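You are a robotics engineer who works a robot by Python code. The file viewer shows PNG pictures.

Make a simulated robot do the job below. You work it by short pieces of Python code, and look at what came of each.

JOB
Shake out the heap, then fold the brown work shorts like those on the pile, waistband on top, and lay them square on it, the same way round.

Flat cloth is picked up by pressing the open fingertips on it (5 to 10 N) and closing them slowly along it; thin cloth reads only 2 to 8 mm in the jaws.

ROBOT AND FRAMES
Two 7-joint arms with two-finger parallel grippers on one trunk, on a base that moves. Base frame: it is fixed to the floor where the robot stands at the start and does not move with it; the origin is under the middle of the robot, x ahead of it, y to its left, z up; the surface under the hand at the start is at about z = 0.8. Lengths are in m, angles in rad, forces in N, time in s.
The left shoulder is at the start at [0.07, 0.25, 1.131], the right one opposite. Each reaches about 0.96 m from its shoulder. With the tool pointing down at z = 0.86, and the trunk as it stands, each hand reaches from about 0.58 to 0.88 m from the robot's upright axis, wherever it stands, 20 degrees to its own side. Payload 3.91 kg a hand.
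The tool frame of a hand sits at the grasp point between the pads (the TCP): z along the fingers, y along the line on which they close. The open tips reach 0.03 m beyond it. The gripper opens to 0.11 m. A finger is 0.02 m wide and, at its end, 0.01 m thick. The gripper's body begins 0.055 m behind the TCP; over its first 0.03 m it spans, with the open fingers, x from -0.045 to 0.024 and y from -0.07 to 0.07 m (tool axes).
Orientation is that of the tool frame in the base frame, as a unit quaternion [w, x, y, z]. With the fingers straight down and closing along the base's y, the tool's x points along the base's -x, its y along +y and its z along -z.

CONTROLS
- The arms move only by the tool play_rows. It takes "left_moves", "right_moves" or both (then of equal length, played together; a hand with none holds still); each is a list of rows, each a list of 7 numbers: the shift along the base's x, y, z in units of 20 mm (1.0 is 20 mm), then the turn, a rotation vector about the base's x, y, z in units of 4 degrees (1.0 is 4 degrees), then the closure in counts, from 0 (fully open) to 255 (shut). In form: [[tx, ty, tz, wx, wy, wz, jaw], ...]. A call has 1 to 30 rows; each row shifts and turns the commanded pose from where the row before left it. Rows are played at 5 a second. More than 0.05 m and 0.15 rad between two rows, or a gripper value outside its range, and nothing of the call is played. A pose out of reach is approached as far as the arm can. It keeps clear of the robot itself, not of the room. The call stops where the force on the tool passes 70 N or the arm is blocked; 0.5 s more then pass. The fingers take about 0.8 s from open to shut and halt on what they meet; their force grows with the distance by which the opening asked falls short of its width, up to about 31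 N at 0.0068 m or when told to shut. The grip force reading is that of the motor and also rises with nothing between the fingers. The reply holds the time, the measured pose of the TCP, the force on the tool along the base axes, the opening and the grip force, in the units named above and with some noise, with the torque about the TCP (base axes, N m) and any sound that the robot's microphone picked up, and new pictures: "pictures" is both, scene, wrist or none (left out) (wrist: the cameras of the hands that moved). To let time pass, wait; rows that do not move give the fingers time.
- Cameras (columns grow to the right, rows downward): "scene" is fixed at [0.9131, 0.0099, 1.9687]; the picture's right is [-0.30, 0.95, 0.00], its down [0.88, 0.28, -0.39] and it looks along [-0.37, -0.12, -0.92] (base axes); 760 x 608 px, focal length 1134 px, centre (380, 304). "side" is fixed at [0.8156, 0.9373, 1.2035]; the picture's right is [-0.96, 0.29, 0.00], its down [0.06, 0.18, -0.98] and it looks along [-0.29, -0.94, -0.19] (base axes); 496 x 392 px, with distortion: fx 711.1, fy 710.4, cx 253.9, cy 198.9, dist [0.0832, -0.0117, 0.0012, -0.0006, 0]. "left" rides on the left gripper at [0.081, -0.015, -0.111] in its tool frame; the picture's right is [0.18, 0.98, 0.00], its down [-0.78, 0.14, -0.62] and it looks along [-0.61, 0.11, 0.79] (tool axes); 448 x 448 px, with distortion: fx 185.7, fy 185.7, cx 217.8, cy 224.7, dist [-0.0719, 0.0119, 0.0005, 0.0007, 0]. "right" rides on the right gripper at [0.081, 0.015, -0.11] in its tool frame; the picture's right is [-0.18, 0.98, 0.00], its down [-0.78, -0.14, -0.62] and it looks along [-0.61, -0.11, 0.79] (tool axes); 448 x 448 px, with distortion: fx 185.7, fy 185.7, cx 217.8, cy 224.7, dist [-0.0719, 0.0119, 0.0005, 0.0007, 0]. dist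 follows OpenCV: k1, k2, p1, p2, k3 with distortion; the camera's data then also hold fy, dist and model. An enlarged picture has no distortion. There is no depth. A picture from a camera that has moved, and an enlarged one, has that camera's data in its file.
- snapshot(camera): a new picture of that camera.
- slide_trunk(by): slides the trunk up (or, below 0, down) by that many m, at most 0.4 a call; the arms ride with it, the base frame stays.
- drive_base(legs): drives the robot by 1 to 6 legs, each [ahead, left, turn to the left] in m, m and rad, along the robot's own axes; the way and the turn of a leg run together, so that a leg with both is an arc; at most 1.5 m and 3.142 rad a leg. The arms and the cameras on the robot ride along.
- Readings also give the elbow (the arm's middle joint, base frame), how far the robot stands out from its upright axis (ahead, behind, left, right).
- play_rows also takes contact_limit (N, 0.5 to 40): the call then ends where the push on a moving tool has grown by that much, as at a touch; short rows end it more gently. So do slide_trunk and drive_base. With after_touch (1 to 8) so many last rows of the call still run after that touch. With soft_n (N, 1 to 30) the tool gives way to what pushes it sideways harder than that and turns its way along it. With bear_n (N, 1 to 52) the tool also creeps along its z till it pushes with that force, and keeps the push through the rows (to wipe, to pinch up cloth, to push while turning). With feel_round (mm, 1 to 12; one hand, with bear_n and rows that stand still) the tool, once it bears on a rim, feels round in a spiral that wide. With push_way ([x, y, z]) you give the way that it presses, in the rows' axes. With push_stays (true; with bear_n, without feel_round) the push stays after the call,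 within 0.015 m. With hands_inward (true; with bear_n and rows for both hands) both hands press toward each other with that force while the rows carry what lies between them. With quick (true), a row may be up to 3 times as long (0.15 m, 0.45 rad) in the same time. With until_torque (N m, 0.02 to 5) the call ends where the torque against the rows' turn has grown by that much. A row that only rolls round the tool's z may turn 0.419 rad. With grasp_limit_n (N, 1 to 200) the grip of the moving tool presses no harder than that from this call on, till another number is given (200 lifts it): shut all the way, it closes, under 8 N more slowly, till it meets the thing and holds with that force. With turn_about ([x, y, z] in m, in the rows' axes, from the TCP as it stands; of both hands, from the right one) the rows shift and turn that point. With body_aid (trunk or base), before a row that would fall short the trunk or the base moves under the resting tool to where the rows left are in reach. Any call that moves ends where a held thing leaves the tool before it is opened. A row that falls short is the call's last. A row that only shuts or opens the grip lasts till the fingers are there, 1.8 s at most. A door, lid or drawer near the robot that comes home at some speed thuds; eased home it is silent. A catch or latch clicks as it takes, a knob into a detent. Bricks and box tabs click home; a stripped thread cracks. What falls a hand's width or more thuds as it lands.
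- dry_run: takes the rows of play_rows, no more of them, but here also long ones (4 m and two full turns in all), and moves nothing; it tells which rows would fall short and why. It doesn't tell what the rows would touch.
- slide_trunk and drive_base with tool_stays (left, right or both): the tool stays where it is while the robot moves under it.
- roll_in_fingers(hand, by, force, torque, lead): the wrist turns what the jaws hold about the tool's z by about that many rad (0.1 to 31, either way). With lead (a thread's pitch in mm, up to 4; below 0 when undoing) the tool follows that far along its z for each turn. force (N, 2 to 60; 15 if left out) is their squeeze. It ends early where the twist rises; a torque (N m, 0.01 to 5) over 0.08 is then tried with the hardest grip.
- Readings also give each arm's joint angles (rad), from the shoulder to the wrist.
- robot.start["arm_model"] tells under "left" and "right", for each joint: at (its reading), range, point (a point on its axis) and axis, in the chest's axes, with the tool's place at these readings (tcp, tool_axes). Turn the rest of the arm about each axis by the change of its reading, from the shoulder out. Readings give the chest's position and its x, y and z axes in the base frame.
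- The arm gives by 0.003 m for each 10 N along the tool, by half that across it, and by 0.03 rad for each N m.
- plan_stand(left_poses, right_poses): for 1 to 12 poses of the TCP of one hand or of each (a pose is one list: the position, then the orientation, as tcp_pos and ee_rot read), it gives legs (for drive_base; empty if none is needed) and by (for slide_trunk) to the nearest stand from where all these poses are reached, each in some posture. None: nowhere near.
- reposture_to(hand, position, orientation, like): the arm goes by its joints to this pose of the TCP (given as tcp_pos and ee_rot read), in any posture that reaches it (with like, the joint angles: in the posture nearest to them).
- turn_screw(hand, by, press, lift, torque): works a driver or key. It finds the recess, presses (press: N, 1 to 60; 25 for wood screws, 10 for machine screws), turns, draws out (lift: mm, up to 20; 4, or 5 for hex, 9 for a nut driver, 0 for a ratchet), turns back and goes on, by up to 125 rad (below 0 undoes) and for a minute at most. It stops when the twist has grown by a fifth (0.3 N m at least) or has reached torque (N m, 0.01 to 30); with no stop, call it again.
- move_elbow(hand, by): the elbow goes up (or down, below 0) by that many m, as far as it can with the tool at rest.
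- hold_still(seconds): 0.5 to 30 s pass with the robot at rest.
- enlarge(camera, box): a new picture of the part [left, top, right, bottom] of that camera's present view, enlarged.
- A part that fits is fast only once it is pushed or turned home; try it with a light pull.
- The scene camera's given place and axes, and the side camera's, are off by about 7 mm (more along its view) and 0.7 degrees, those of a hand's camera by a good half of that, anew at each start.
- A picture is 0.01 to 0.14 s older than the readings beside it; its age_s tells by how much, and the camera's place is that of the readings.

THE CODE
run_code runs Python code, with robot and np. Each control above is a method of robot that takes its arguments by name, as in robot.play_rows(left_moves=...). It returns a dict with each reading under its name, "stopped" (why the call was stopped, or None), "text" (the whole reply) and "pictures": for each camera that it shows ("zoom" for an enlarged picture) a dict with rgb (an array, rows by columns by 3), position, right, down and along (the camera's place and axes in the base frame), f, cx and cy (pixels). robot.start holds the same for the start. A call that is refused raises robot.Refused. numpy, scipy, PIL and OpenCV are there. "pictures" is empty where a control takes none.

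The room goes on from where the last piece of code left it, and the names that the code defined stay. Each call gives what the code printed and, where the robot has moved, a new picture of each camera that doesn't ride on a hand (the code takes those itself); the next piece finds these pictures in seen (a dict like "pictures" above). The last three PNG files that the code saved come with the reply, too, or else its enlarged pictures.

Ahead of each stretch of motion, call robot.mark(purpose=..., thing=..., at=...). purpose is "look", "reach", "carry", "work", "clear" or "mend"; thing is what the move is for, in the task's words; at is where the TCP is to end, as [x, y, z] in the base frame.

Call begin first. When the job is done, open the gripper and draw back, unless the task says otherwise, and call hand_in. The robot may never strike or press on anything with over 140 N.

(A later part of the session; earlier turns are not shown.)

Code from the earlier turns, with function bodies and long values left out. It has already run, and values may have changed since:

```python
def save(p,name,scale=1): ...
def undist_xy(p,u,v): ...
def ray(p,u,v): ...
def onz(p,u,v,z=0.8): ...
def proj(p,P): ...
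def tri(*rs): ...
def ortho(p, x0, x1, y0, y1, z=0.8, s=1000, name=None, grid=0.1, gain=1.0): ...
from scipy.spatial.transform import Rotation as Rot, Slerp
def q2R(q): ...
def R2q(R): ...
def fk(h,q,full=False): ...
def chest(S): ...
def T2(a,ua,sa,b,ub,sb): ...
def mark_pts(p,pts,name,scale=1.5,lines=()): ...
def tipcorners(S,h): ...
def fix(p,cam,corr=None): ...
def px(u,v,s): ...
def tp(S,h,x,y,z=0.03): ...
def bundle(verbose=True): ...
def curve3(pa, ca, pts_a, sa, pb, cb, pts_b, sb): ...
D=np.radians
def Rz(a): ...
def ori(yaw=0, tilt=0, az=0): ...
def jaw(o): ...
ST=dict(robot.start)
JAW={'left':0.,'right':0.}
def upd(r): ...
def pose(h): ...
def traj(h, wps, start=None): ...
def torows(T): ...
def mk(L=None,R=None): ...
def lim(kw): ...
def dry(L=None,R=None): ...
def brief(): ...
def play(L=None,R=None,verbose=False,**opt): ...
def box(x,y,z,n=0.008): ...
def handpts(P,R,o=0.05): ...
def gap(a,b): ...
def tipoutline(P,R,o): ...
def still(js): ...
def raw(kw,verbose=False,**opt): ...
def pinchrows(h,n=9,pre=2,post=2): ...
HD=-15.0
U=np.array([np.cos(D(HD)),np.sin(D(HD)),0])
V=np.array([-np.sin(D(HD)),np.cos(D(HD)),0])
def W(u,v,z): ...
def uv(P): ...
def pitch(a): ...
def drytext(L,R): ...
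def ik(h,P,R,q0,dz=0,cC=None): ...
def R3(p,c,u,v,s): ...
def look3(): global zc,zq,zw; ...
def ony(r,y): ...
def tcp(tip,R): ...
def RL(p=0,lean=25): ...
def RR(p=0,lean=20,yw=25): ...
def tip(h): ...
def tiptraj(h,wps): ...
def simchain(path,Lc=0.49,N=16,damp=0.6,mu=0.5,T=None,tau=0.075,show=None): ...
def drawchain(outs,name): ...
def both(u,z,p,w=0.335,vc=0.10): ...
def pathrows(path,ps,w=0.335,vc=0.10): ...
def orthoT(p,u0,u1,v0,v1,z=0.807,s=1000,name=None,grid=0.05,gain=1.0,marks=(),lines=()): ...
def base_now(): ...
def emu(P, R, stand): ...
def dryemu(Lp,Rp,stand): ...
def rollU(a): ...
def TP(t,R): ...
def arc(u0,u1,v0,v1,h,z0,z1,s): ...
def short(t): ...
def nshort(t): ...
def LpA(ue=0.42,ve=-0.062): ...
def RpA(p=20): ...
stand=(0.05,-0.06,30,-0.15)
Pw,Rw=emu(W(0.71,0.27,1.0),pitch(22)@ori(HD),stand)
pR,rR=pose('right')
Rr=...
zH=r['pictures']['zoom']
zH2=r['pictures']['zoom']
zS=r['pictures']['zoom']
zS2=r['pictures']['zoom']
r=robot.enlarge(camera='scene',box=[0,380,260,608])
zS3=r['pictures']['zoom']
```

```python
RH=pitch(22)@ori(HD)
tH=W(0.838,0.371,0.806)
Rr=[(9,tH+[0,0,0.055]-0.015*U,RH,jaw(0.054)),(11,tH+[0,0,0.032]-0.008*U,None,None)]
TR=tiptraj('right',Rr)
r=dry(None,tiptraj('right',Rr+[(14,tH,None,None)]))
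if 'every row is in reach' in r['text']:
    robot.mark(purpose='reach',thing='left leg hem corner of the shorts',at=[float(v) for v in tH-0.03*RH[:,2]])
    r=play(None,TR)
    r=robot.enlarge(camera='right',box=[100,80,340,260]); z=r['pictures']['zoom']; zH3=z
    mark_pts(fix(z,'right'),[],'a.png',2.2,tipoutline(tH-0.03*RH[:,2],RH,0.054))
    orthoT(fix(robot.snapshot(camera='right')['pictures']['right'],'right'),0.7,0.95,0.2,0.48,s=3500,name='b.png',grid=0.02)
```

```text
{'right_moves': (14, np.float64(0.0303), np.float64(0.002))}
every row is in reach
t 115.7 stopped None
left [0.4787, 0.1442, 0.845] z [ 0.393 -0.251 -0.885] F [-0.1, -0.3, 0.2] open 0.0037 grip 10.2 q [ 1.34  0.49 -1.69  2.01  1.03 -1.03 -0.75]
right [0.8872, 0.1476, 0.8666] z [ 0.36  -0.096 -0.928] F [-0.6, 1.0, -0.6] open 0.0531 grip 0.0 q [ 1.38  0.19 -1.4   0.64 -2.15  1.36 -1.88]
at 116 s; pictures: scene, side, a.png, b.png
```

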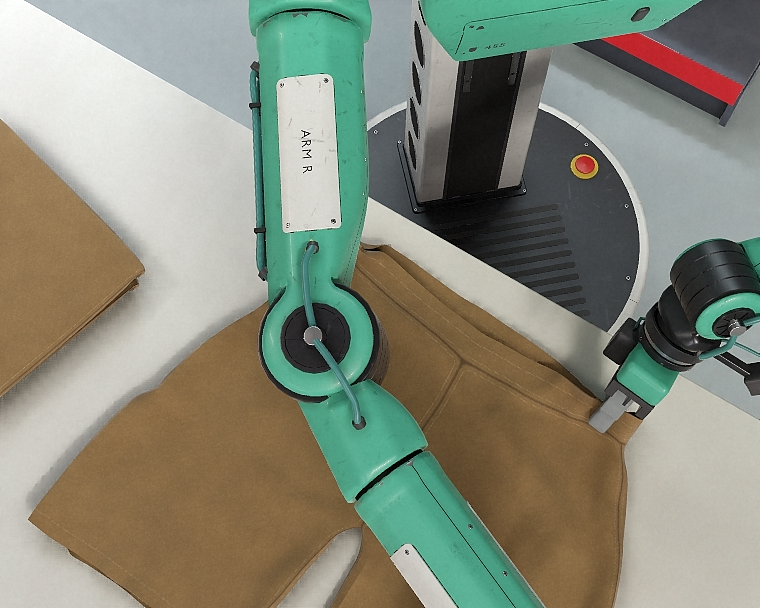

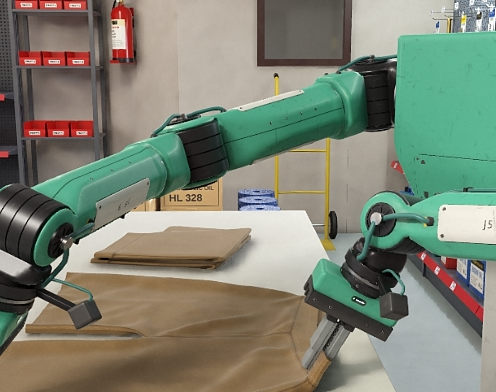

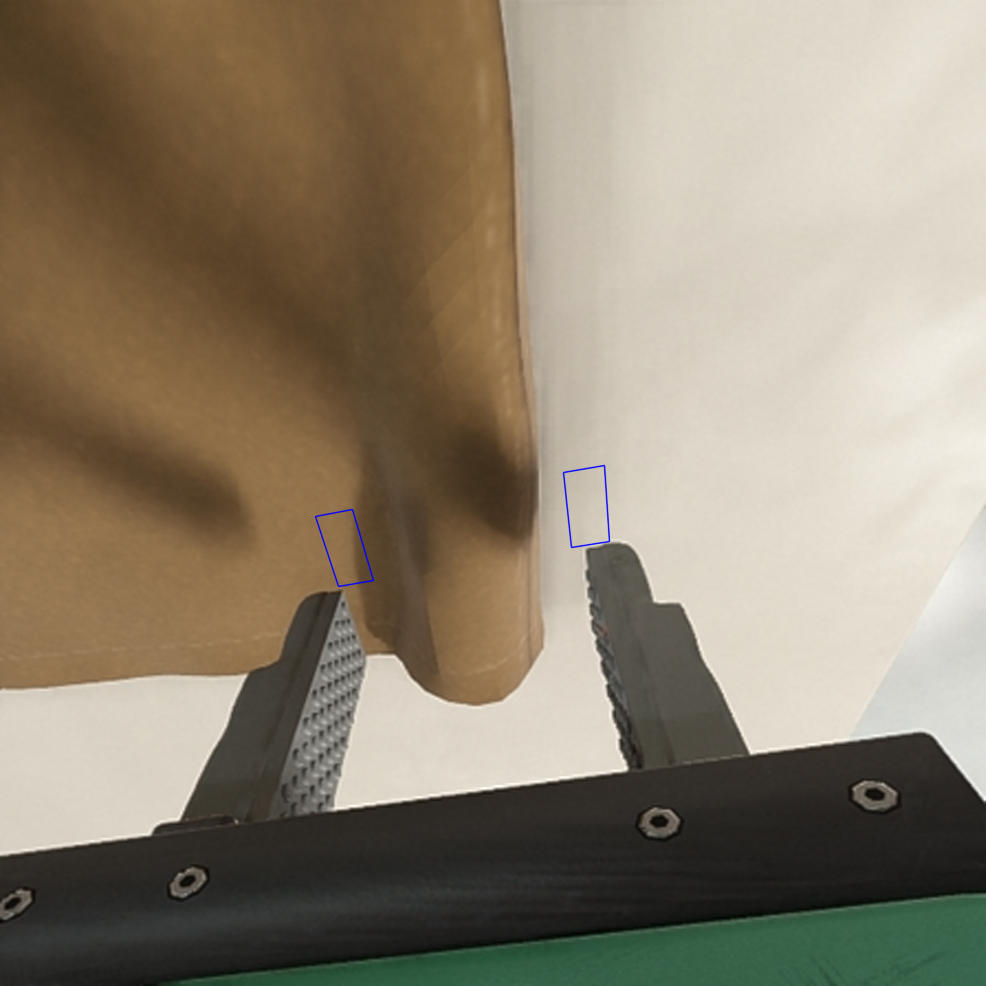

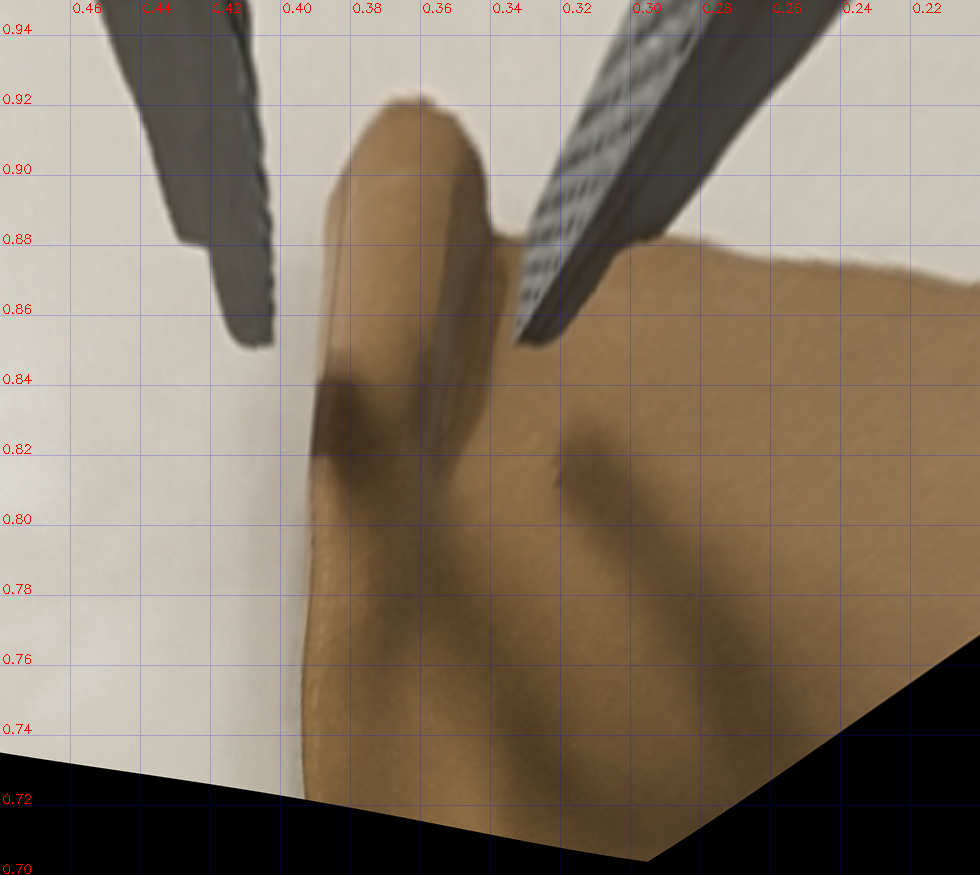

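```python
tH=W(0.842,0.371,0.804)
r=play(None,tiptraj('right',[(7,tH,RH,None)]),contact_limit=4)
js=[JAW['right']]+list(np.linspace(JAW['right'],255,9)[1:])+[255,255]
sh=[0]+[-0.018/8]*8+[0,0]
rows=[[float(s*V[0]/0.02),float(s*V[1]/0.02),0,0,0,0,float(round(j))] for s,j in zip(sh,js)]
r=raw(dict(right_moves=rows),bear_n=5)
print(uv(tip('right')))
r=robot.enlarge(camera='right',box=[100,80,340,260]); save(r['pictures']['zoom'],'a.png',2.2)
```

```text
t 117.7 stopped stopped in row 7 (right hand): the force on the tool changed by as much as was asked; the commanded pose now lies on the row's line, as far along as the tool got
left [0.4785, 0.1442, 0.845] z [ 0.393 -0.251 -0.885] F [0.1, -0.2, 0.1] open 0.0037 grip 9.5 q [ 1.34  0.49 -1.69  2.01  1.03 -1.03 -0.75]
right [0.8948, 0.1451, 0.8417] z [ 0.359 -0.097 -0.928] F [-0.8, 1.1, 1.5] open 0.053 grip 0.1 q [ 1.36  0.16 -1.41  0.55 -2.15  1.31 -1.92]
t 120.0 stopped None
left [0.4784, 0.1443, 0.8451] z [ 0.393 -0.251 -0.885] F [0.4, -0.2, 0.0] open 0.0037 grip 9.7 q [ 1.34  0.49 -1.69  2.01  1.03 -1.03 -0.75]
right [0.8906, 0.1274, 0.8415] z [ 0.365 -0.098 -0.926] F [-1.1, 2.2, 4.5] open 0.0064 grip 3.3 q [ 1.35  0.24 -1.42  0.68 -2.16  1.33 -1.87]
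[0.839 0.354 0.814]
at 120 s; pictures: scene, side, a.png
```

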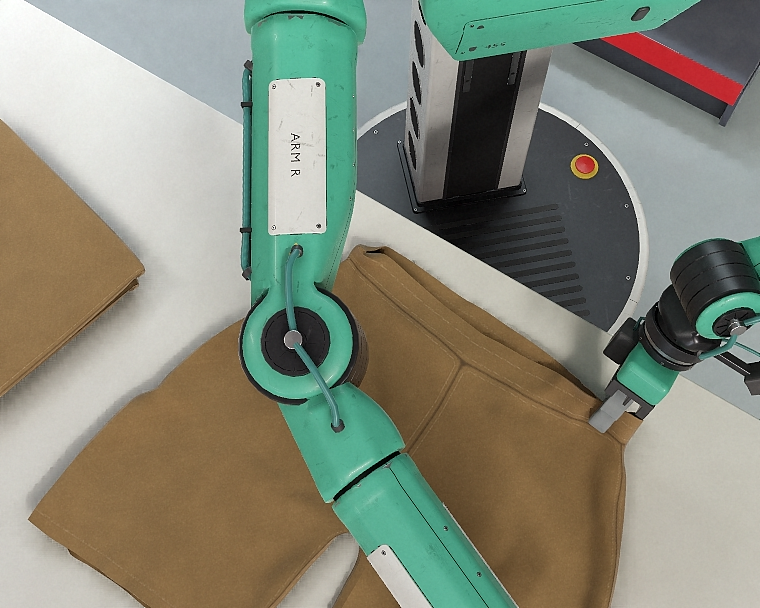

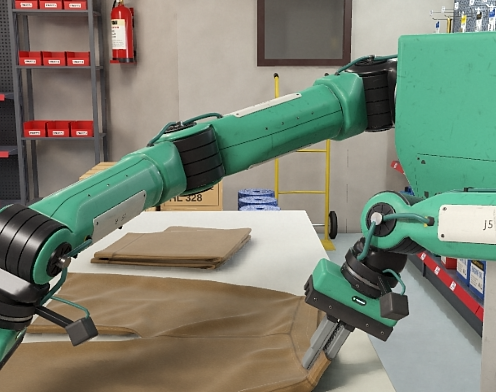

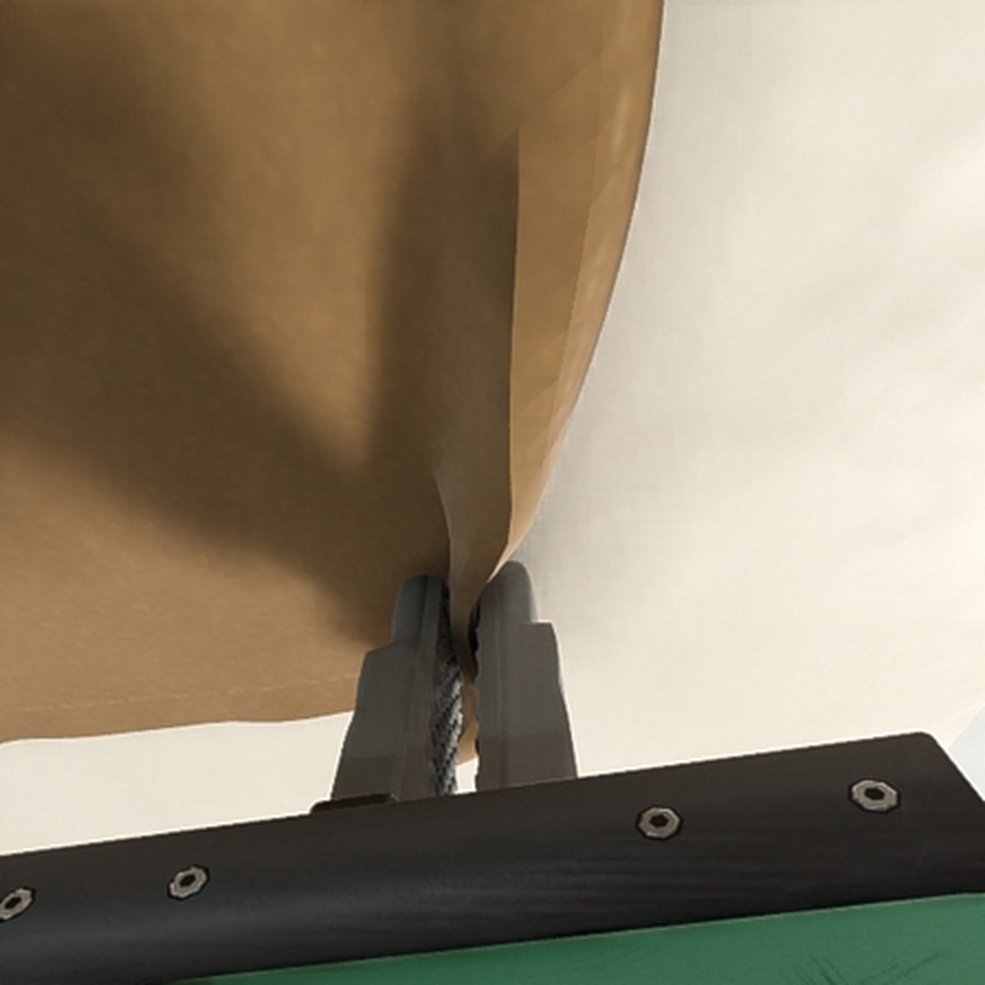

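```python
tl=uv(tip('left')); tr=uv(tip('right')); _,rL=pose('left'); _,rR=pose('right')
N=28
def ease(x): return np.interp(x,[0,0.1,0.9,1],[0,0.06,0.94,1])
L=[];Rr=[]
for i in range(1,N+1):
    s=ease(i/N)*0.955; k=i/N
    R1=pitch(14*np.sin(np.pi*k))@Rot.from_rotvec(rL[:,2]*np.pi*k*0.97).as_matrix()@rL
    L.append((i,arc(tl[0],0.426,tl[1],-0.043,0.137,tl[2],0.828,s),R1,255))
    R2=rollU(np.interp(s,[0,0.3,0.5,0.955],[0,0,5,38]))@pitch(-12*k)@rR
    Rr.append((i,arc(tr[0],0.806,tr[1],-0.134,0.24,tr[2],0.826,s),R2,255))
TL,TR=tiptraj('left',L),tiptraj('right',Rr)
print(uv(L[-1][1]),uv(Rr[-1][1]))
print([float(round(handpts(TL[0][i],TL[1][i],0.005)[:,2].min(),3)) for i in range(0,N+1,2)])
r=dry(TL,TR)
if 'every row is in reach' in r['text']:
    robot.mark(purpose='work',thing='fold the left half of the shorts onto the right half',at=[float(v) for v in TR[0][-1]])
    r=play(TL,TR)
    wl=robot.snapshot(camera='left')['pictures']['left']; wr=robot.snapshot(camera='right')['pictures']['right']; save(wl,'a.png',2); save(wr,'b.png',2)
```

```text
[ 0.427 -0.041  0.847] [ 0.807 -0.132  0.859]
[0.809, 0.827, 0.852, 0.881, 0.906, 0.927, 0.942, 0.951, 0.952, 0.942, 0.925, 0.903, 0.877, 0.853, 0.838]
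{'left_moves': (28, np.float64(0.0178), np.float64(0.116)), 'right_moves': (28, np.float64(0.0301), np.float64(0.048))}
every row is in reach
t 126.7 stopped None
left [0.3901, -0.1437, 0.873] z [ 0.388 -0.25  -0.887] F [0.0, 0.0, 0.4] open 0.0037 grip 9.4 q [ 1.9  -0.38 -2.01  2.    1.03 -0.86 -2.74]
right [0.7368, -0.3529, 0.8786] z [ 0.33   0.543 -0.772] F [-1.0, -1.4, -0.2] open 0.0035 grip 31.1 q [ 1.08  1.72 -1.47  1.8  -1.09  0.6  -2.57]
at 127 s; pictures: scene, side, a.png, b.png
```

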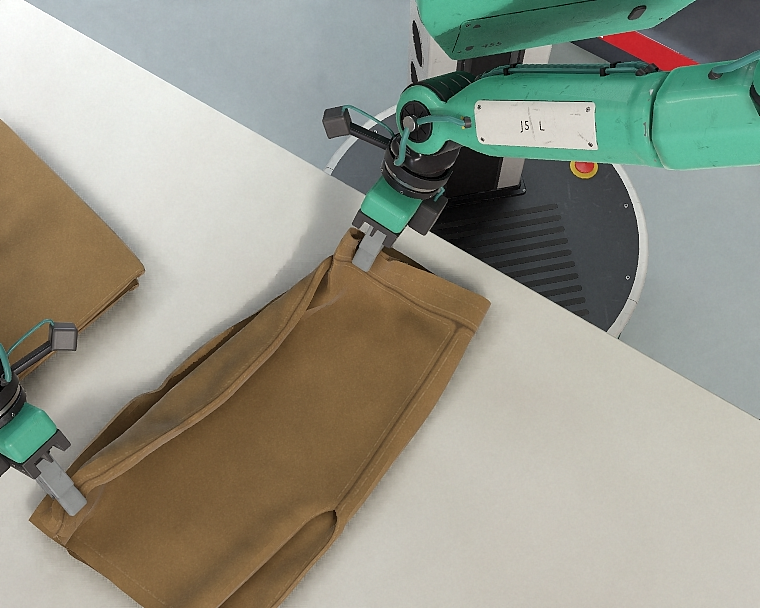

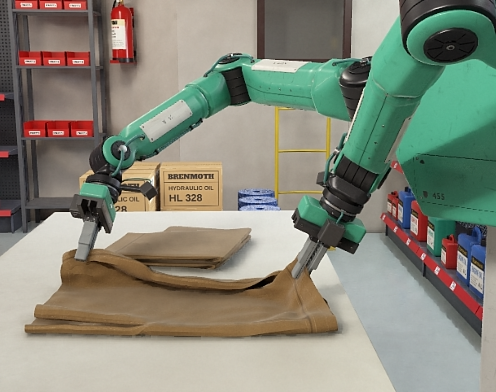

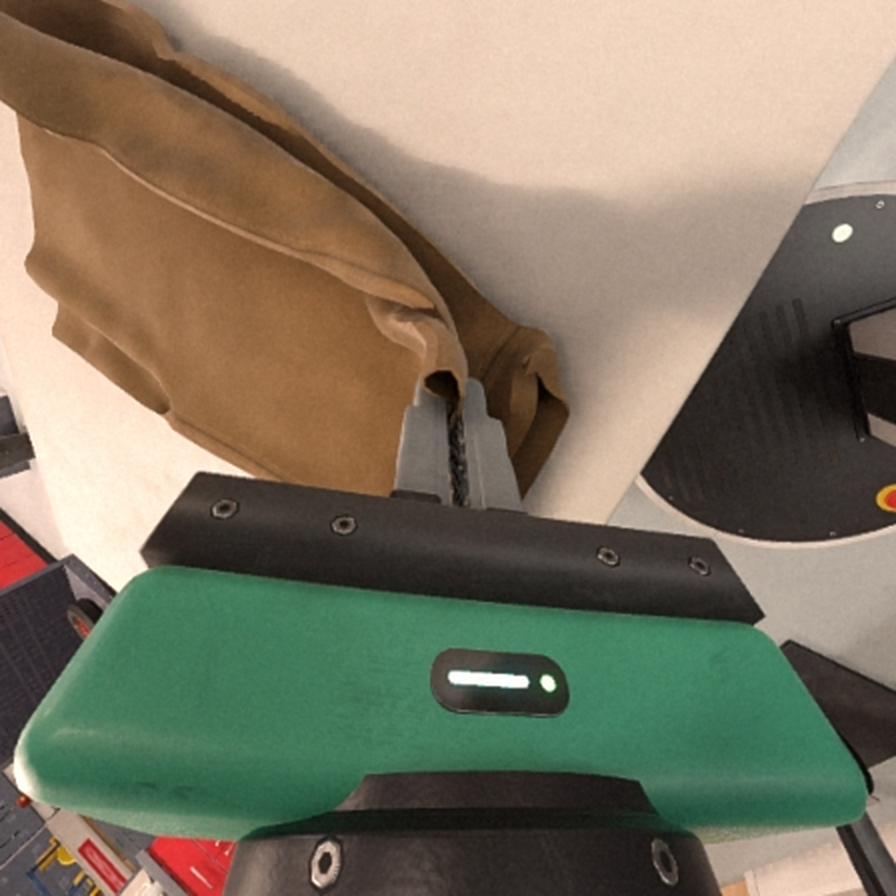

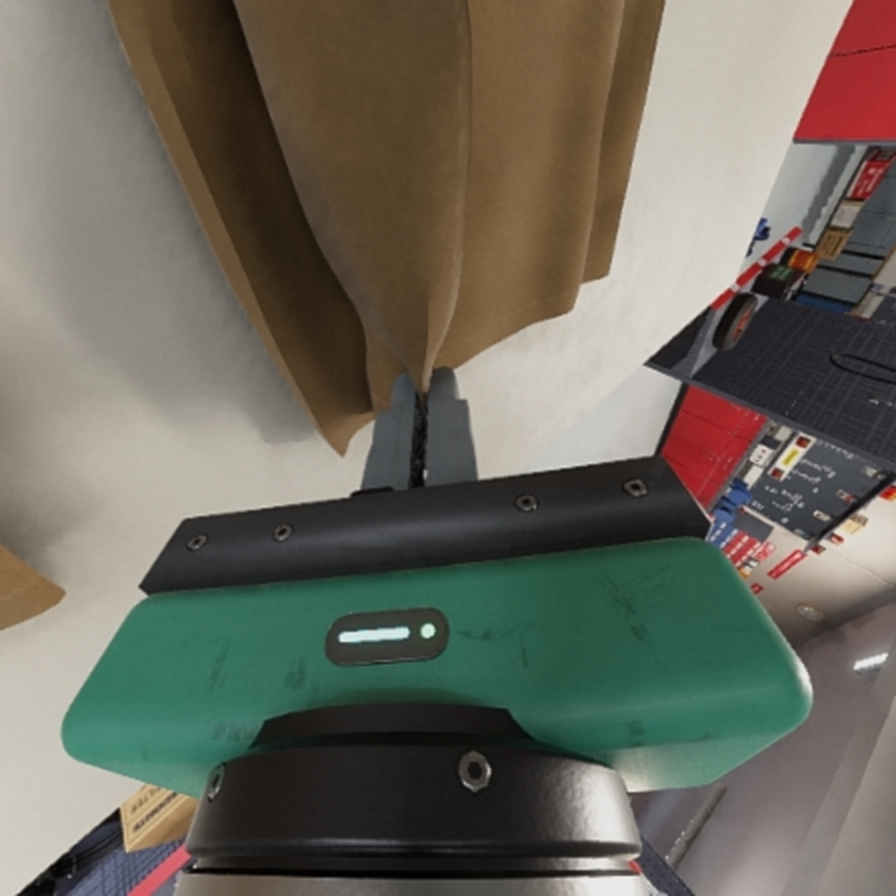

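```python
s3=robot.snapshot(camera='scene')['pictures']['scene']
orthoT(fix(s3,'scene'),0.34,0.92,-0.27,0.2,z=0.815,s=1700,name='a.png',grid=0.05)
r=robot.enlarge(camera='side',box=[20,200,350,350]); save(r['pictures']['zoom'],'b.png',2.4)
r=robot.enlarge(camera='scene',box=[230,200,450,376]); save(r['pictures']['zoom'],'c.png',1.4)
print(uv(tip('left')),uv(tip('right')))
```

```text
[ 0.427 -0.042  0.846] [ 0.808 -0.132  0.855]
at 127 s; pictures: a.png, b.png, c.png
```

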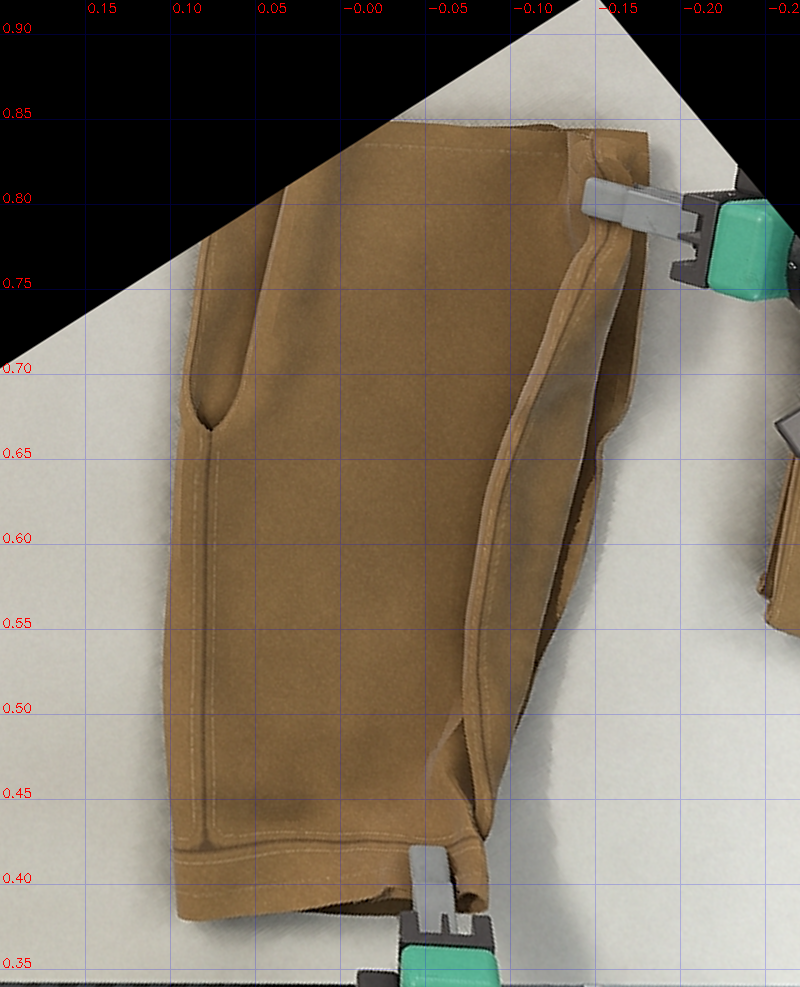

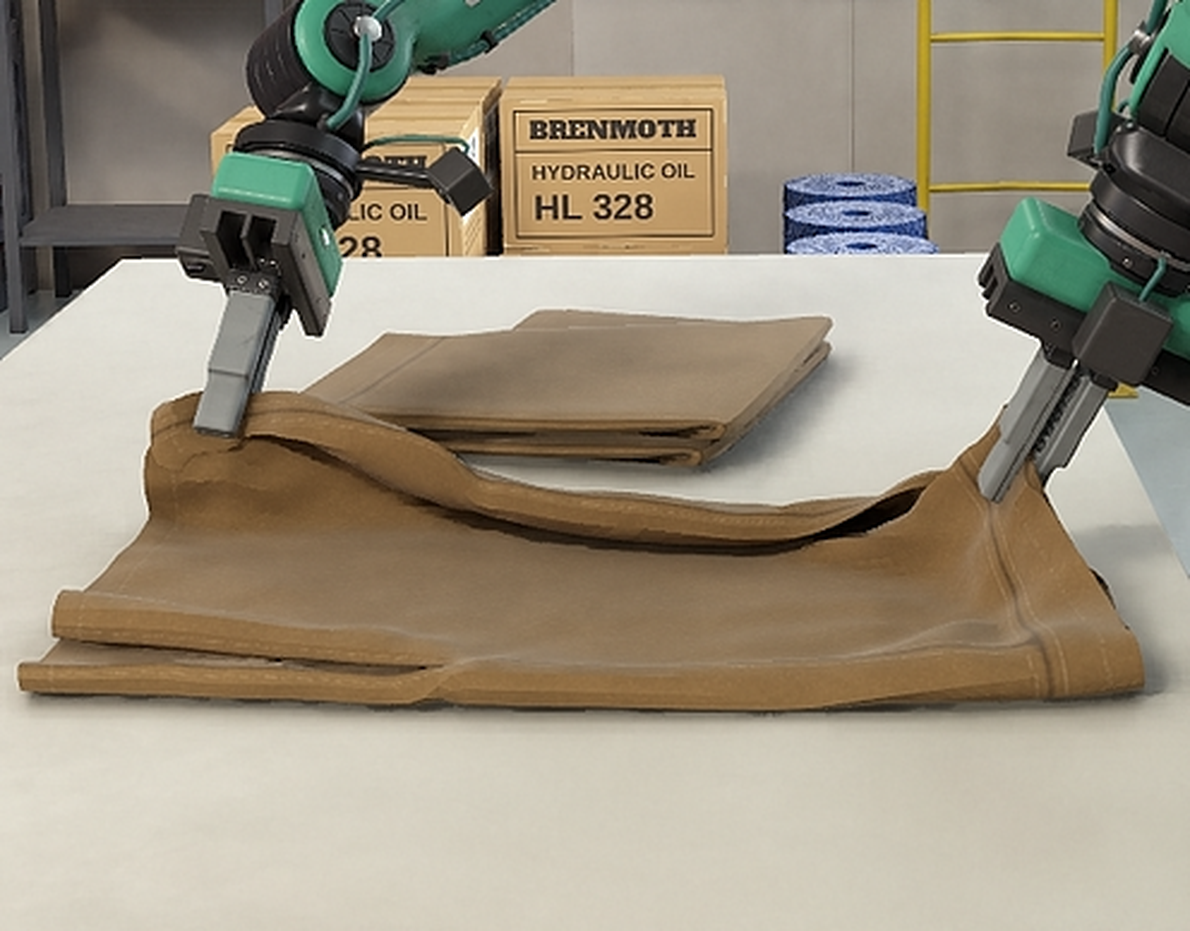

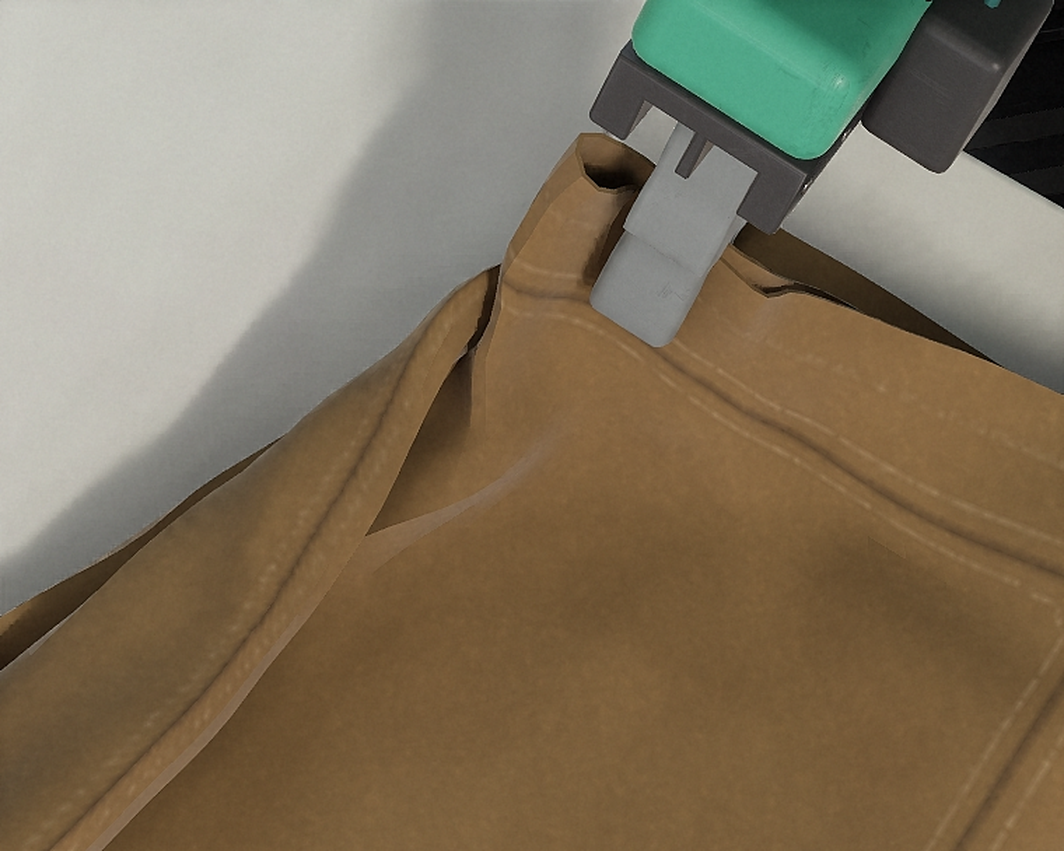

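```python
tl=uv(tip('left')); tr=uv(tip('right')); _,rL=pose('left'); _,rR=pose('right')
def rl(a,p=0): return pitch(p)@Rot.from_rotvec(rL[:,2]*D(a)).as_matrix()@rL
def rr(a): return rollU(a)@pitch(12)@ori(HD)
L=[(3,W(0.426,-0.025,0.858),rl(-8,2),None),(6,W(0.426,0.015,0.895),rl(-25,6),None),(10,W(0.427,0.085,0.948),rl(-45,10),None),(12,W(0.427,0.105,0.955),rl(-50,10),None),
   (14,W(0.427,0.092,0.940),rl(-42,9),None),(18,W(0.426,0.02,0.872),rl(-15,4),None),(22,W(0.425,-0.034,0.838),rl(3,0),None),(26,W(0.425,-0.040,0.832),rl(5,0),None),(28,W(0.425,-0.040,0.831),None,None)]
Rr=[(3,W(0.81,-0.10,0.90),rr(28),None),(6,W(0.812,-0.02,0.985),rr(16),None),(10,W(0.815,0.085,1.047),rr(5),None),(12,W(0.815,0.105,1.05),rr(5),None),
   (14,W(0.815,0.088,1.027),rr(10),None),(18,W(0.814,0.015,0.957),rr(24),None),(22,W(0.812,-0.06,0.886),rr(38),None),(26,W(0.811,-0.122,0.840),rr(48),None),(28,W(0.811,-0.136,0.832),rr(50),None)]
TL,TR=tiptraj('left',L),tiptraj('right',Rr)
print(handpts(TL[0][-1],TL[1][-1],0.005)[:,2].min(),handpts(TR[0][-1],TR[1][-1],0.005)[:,2].min())
r=dry(TL,TR)
if 'every row is in reach' in r['text']:
    robot.mark(purpose='mend',thing='lay the left half of the shorts square on the right half',at=[float(v) for v in TR[0][-1]])
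    r=play(TL,TR)
    s3=robot.snapshot(camera='scene')['pictures']['scene']
    orthoT(fix(s3,'scene'),0.34,0.92,-0.27,0.2,z=0.815,s=1700,name='a.png',grid=0.05)
    r=robot.enlarge(camera='side',box=[10,200,350,350]); save(r['pictures']['zoom'],'b.png',2.4)
    wr=robot.snapshot(camera='right')['pictures']['right']; save(wr,'c.png',2)
```

```text
0.8219562229565189 0.8172577916577515
{'left_moves': (28, np.float64(0.0284), np.float64(0.117)), 'right_moves': (28, np.float64(0.0453), np.float64(0.07))}
every row is in reach
t 133.3 stopped None
left [0.389, -0.1411, 0.8574] z [ 0.391 -0.252 -0.885] F [0.0, -0.1, 0.3] open 0.0037 grip 10.2 q [ 1.89 -0.39 -2.05  2.    0.98 -0.84 -2.79]
right [0.7364, -0.3613, 0.8511] z [ 0.393  0.667 -0.633] F [-0.8, -1.5, -0.3] open 0.0035 grip 31.1 q [ 1.61  1.74 -2.07  1.73 -0.7   0.49 -2.99]
at 133 s; pictures: scene, side, a.png, b.png, c.png
```

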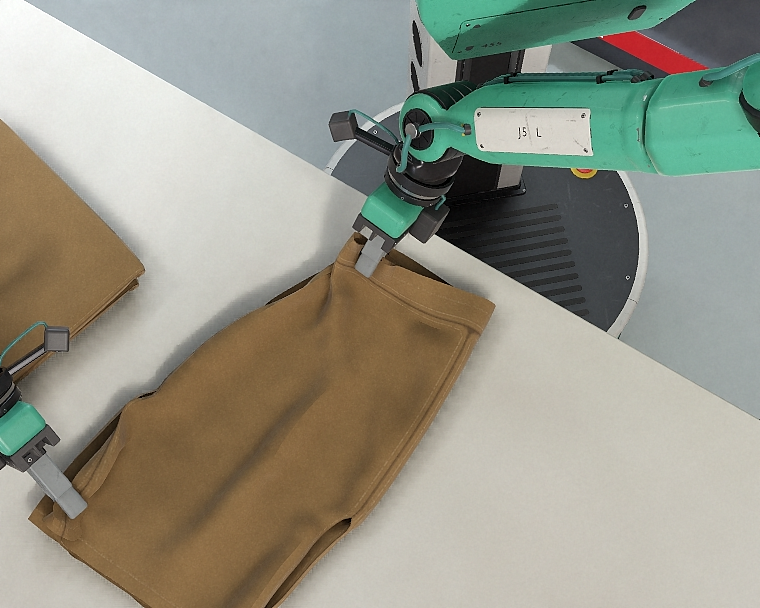

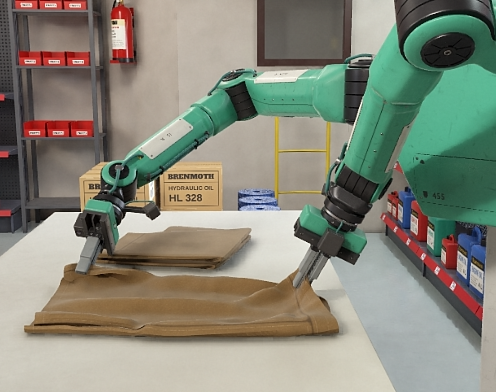

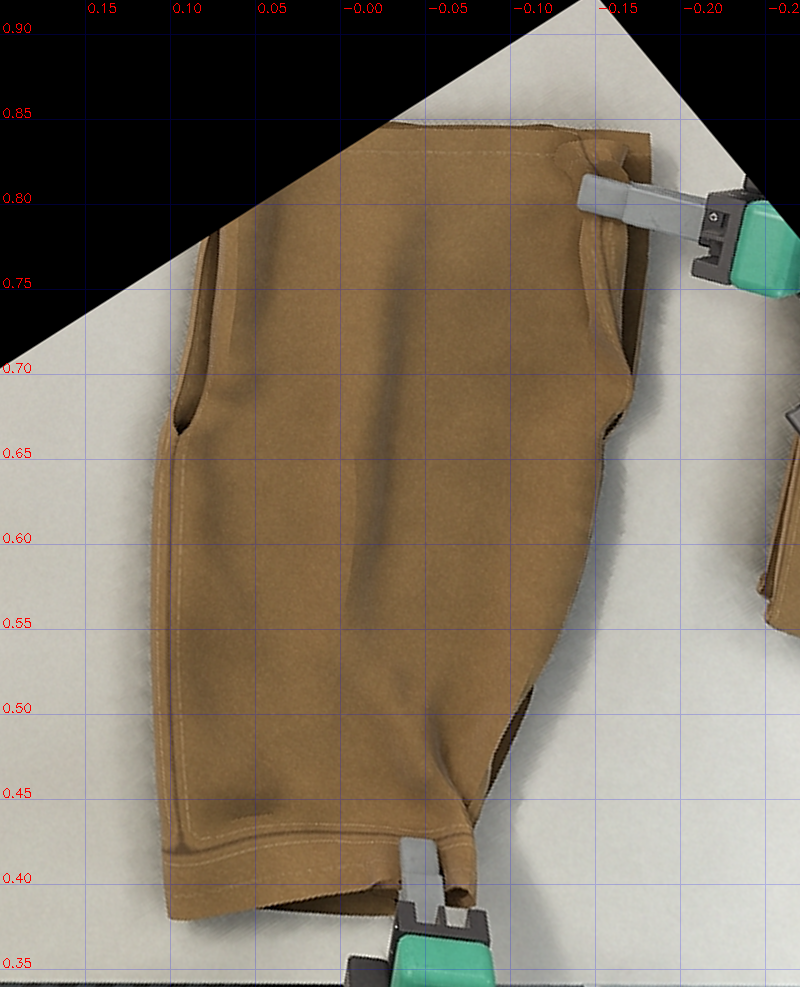

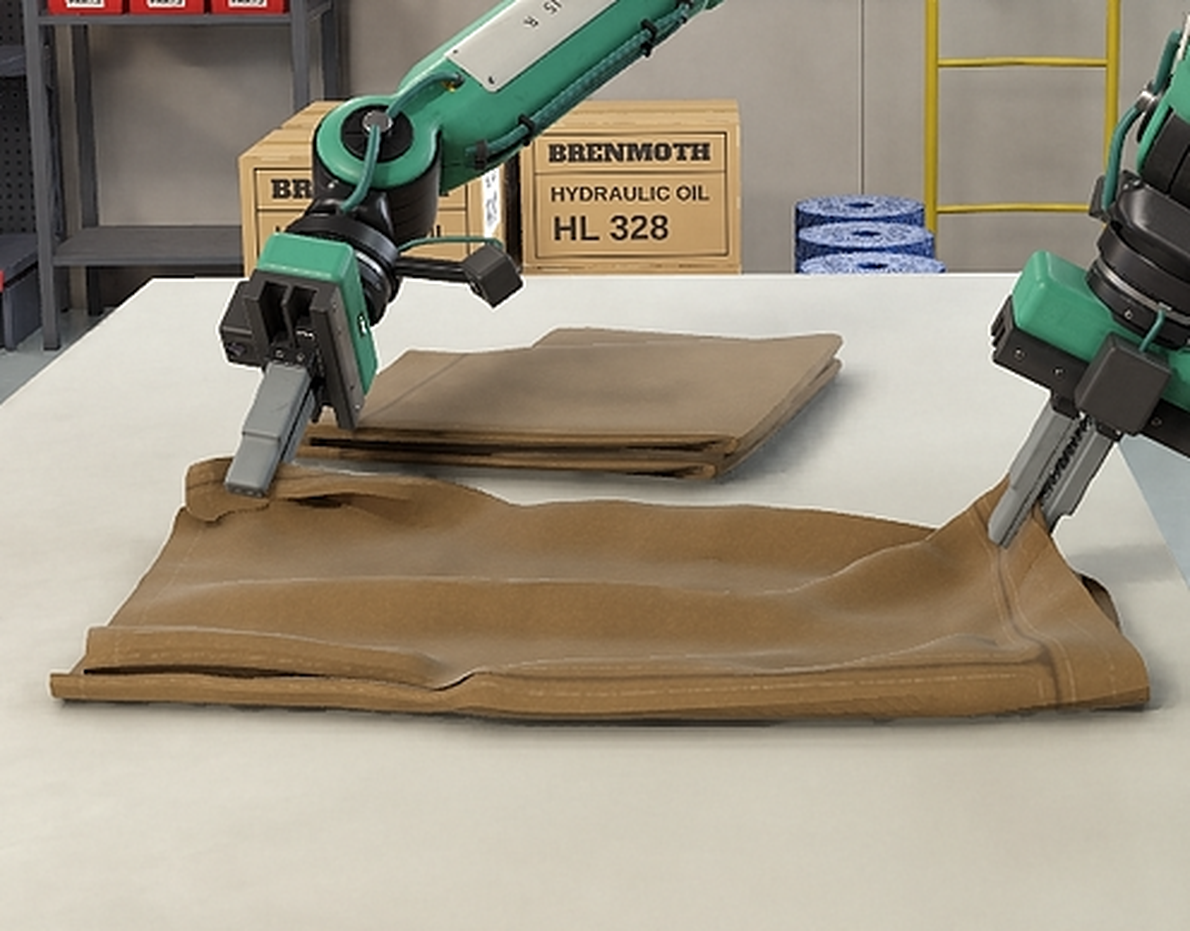

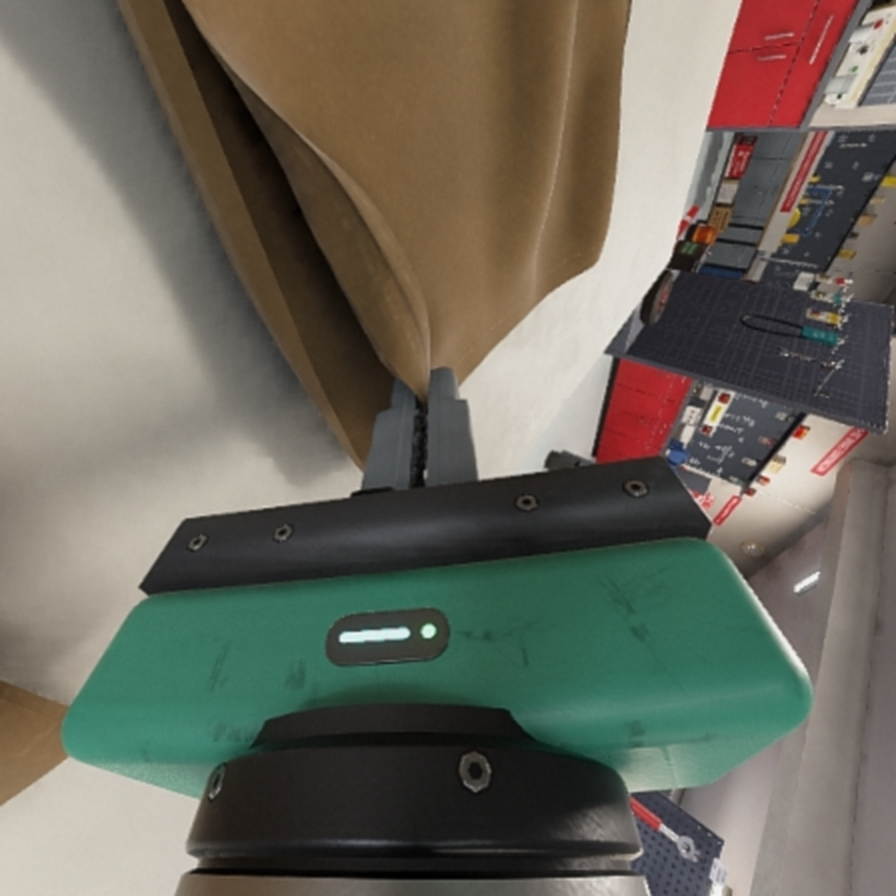

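```python
def RLw(p,lean=8,hd=HD): return Rz(hd-HD)@pitch(p)@ori(HD-90,lean,HD-90)
def RRw(p,lean=8,hd=HD,sg=-1): return Rz(hd-HD)@pitch(p)@rollU(lean)@ori(HD+sg*90)
def seq(sg,uf=0.62):
    Lp=[];Rp=[]
    for u,z,p in((0.41,0.90,12),(0.39,0.805,12),(0.45,0.9,12),(uf,1.05,10),(uf+0.12,0.93,5),(uf+0.23,0.83,0),(uf+0.1,0.92,8),(uf+0.03,0.805,10)):
        Lp.append(TP(W(u,0.08,z),RLw(p,10))); Rp.append(TP(W(u,-0.055,z),RRw(p,18,sg=sg)))
    for (a,b,z,p) in(((uf+0.05,0.0),(uf+0.05,-0.19),1.13,20),((0.79,-0.33),(0.75,-0.52),1.12,30),((0.66,-0.305),(0.62,-0.495),0.95,30),((0.58,-0.29),(0.54,-0.48),0.85,35)):
        Lp.append(TP(W(*a,z),RLw(p,10,-26))); Rp.append(TP(W(*b,z),RRw(p,18,-26,sg)))
    return Lp,Rp
Lp,Rp=seq(-1); print('gap',gap(handpts(*Lp[1],0.055),handpts(*Rp[1],0.055)))
Lp,Rp=seq(1); print('gap',gap(handpts(*Lp[1],0.055),handpts(*Rp[1],0.055)))
for sg in(-1,1):
  for stand in[(u,v,h,dz) for u,v,h in((0.05,-0.067,-15),(0.03,-0.15,-15),(0.03,-0.15,-5),(0.0,-0.1,-20),(0.05,-0.067,0)) for dz in(0,0.1)]:
    print(sg,stand,nshort(dryemu(*seq(sg),stand)))
```

```text
gap 0.05647120841952187
gap 0.08511264474783628
-1 (0.05, -0.067, -15, 0) L:1,2,3,4,5,6,7,8,9,10,11(the arm would meet the 0.329) R:1,2,3(joint 4 at its end (1  0.257)
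-1 (0.05, -0.067, -15, 0.1) L:1,2,3,4,5,6,7,8,9,10,11(the arm would meet the 0.319) R:1,2,3,6(the arm would meet the 0.16)
-1 (0.03, -0.15, -15, 0) L:1,2,3,4,5,6,7,8,9,10,11,12(the arm would meet the 0.368) R:1,2,3,6(the arm would meet the 0.138)
-1 (0.03, -0.15, -15, 0.1) L:1,2,3,4,5,6,7,8,9,10,11,12(the arm would meet the 0.34) R:1,2,3,4,6,7(the arm would meet the 0.182)
-1 (0.03, -0.15, -5, 0) L:1,2,3,4,5,6,7,8,9,10,11,12(the arm would meet the 0.351) R:1,2,3(the arm would meet the 0.102)
-1 (0.03, -0.15, -5, 0.1) L:1,2,3,4,5,6,7,8,9,10,11(the arm would meet the 0.339) R:1,2,3,6(the arm would meet the 0.175)
-1 (0.0, -0.1, -20, 0) L:1,2,3,4,5,6,7,8,9,10,11,12(the arm would meet the 0.369) R:1,2,3,6,7(the arm would meet the 0.087)
-1 (0.0, -0.1, -20, 0.1) L:1,2,3,4,5,6,7,8,9,10,11,12(the arm would meet the 0.349) R:1,2,3,6,7(the arm would meet the 0.122)
-1 (0.05, -0.067, 0, 0) L:1,2,3,4,5,6,7,8,9,10,11,12(the arm would meet the 0.27) R:1,2,3,4(joint 4 at its end (1  0.224)
-1 (0.05, -0.067, 0, 0.1) L:1,2,3,4,5,6,7,8,9,10,11,12(the arm would meet the 0.261) R:1,2,3(joint 4 at its end (1  0.154)
1 (0.05, -0.067, -15, 0) L:1,2,3,4,5,6,7,8,9,10,11,12(the arm would meet the 0.329) R:2,4,5,6,7,8,9,10,11,12(the arm would meet the 0.032)
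1 (0.05, -0.067, -15, 0.1) L:1,2,3,4,5,6,7,8,9,10,11,12(the arm would meet the 0.319) R:1,2,3,4,5,6,7,8,9,10,11,12(the arm would meet the 0.135)
1 (0.03, -0.15, -15, 0) L:1,2,3,4,5,6,7,8,9,10,11,12(the arm would meet the 0.367) R:1,2,3,4,5,6,7,8,9,10,11,12(the arm would meet the 0.102)
1 (0.03, -0.15, -15, 0.1) L:1,2,3,4,5,6,7,8,9,10,11,12(the arm would meet the 0.34) R:1,2,3,4,5,6,7,8,9,10,11,12(the arm would meet the 0.146)
1 (0.03, -0.15, -5, 0) L:1,2,3,4,5,6,7,8,9,10,11,12(the arm would meet the 0.351) R:1,2,3,4,5,6,7,8,9,10,11,12(the arm would meet the 0.093)
1 (0.03, -0.15, -5, 0.1) L:1,2,3,4,5,6,7,8,9,10,11(the arm would meet the 0.339) R:1,2,3,4,5,6,7,8,9,10,11,12(the arm would meet the 0.144)
1 (0.0, -0.1, -20, 0) L:1,2,3,4,5,6,7,8,9,10,11,12(the arm would meet the 0.369) R:1,2,3,4,5,6,7,8,9,10,11,12(the arm would meet the 0.055)
1 (0.0, -0.1, -20, 0.1) L:1,2,3,4,5,6,7,8,9,10,11,12(the arm would meet the 0.349) R:3,4,5,6,7,8,9,10,11,12(the arm would meet the 0.101)
1 (0.05, -0.067, 0, 0) L:1,2,3,4,5,6,7,8,9,10,11,12(the arm would meet the 0.27) R:1,2,3,4,5,6,7,8,9,10,11,12(joint 4 at its end (1  0.166)
1 (0.05, -0.067, 0, 0.1) L:1,2,3,4,5,6,7,8,9,10,11,12(the arm would meet the 0.261) R:1,2,3,4,5,6,7,8,9,10,11,12(the arm would meet the 0.093)
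at 133 s; pictures: scene, side
```

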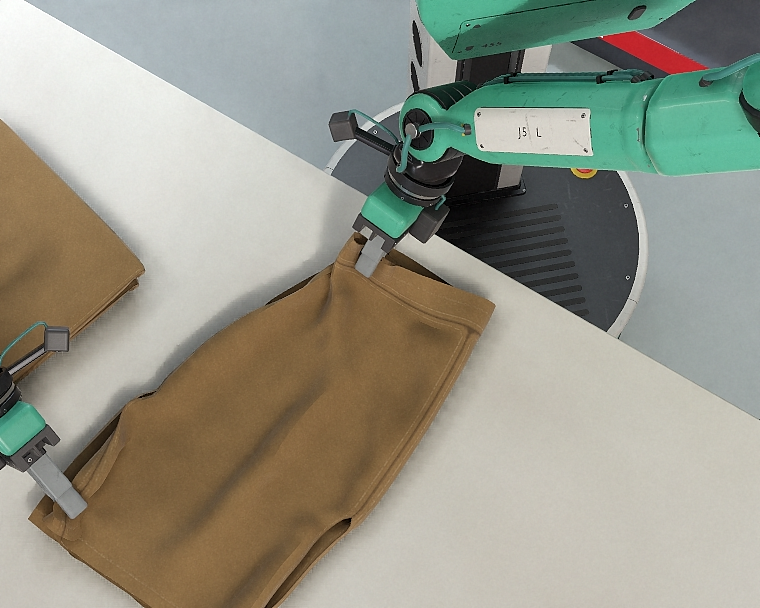

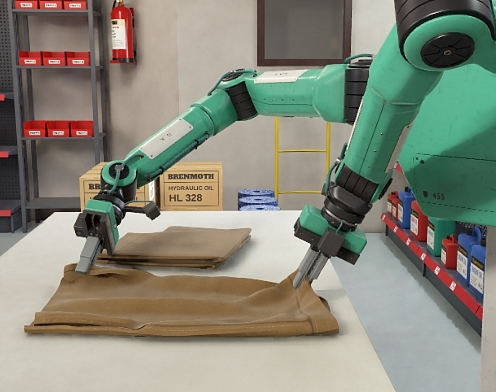

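```python
tl=tip('left'); tr=tip('right'); _,rL=pose('left'); _,rR=pose('right')
def rl(a): return Rot.from_rotvec(rL[:,2]*D(a)).as_matrix()@rL
L=[(3,tl+[0,0,-0.003],None,None),(6,tl+[0,0,-0.002]+0.003*V,None,jaw(0.028)),(9,tl-0.022*U+0.012*V+[0,0,0.03],None,jaw(0.03)),(11,tl-0.018*U+0.025*V+[0,0,0.062],rl(-12),None),(20,W(0.43,0.09,0.95),rl(-85),jaw(0.04)),(30,W(0.44,0.20,0.97),rl(-165),jaw(0.055))]
Rr=[(3,tr-0.014*V+[0,0,-0.003],None,None),(6,tr-0.018*V+[0,0,0.002],None,jaw(0.03)),(9,tr-0.05*V+[0,0,0.03]-0.004*U,rollU(-6)@rR,jaw(0.035)),(12,tr-0.065*V+[0,0,0.075]-0.02*U,rollU(-20)@rR,None),(30,W(0.60,-0.10,0.99),pitch(15)@ori(HD-25),jaw(0.055))]
TL,TR=tiptraj('left',L),tiptraj('right',Rr)
r=dry(TL,TR)
if 'every row is in reach' in r['text']:
    robot.mark(purpose='clear',thing='the shorts, folded lengthwise',at=[float(v) for v in TR[0][-1]])
    r=play(TL,TR)
    s3=robot.snapshot(camera='scene')['pictures']['scene']
    orthoT(fix(s3,'scene'),0.34,0.92,-0.27,0.2,z=0.815,s=1700,name='a.png',grid=0.05)
    r=robot.enlarge(camera='side',box=[10,200,350,350]); save(r['pictures']['zoom'],'b.png',2.4)
    wr=robot.snapshot(camera='right')['pictures']['right']; save(wr,'c.png',2)
```

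```text
{'left_moves': (30, np.float64(0.0178), np.float64(0.142)), 'right_moves': (30, np.float64(0.021), np.float64(0.081))}
every row is in reach
t 140.0 stopped None
left [0.4642, 0.0868, 0.9965] z [ 0.395 -0.249 -0.884] F [0.0, -0.2, 0.4] open 0.0534 grip 0.0 q [ 1.69  0.39 -1.64  2.11  1.33 -1.12 -0.83]
right [0.5456, -0.2501, 1.0195] z [ 0.252 -0.068 -0.965] F [-0.6, 0.6, -0.4] open 0.0557 grip 0.1 q [ 1.5   1.55 -1.29  2.48 -1.67  1.73 -1.04]
at 140 s; pictures: scene, side, a.png, b.png, c.png
```

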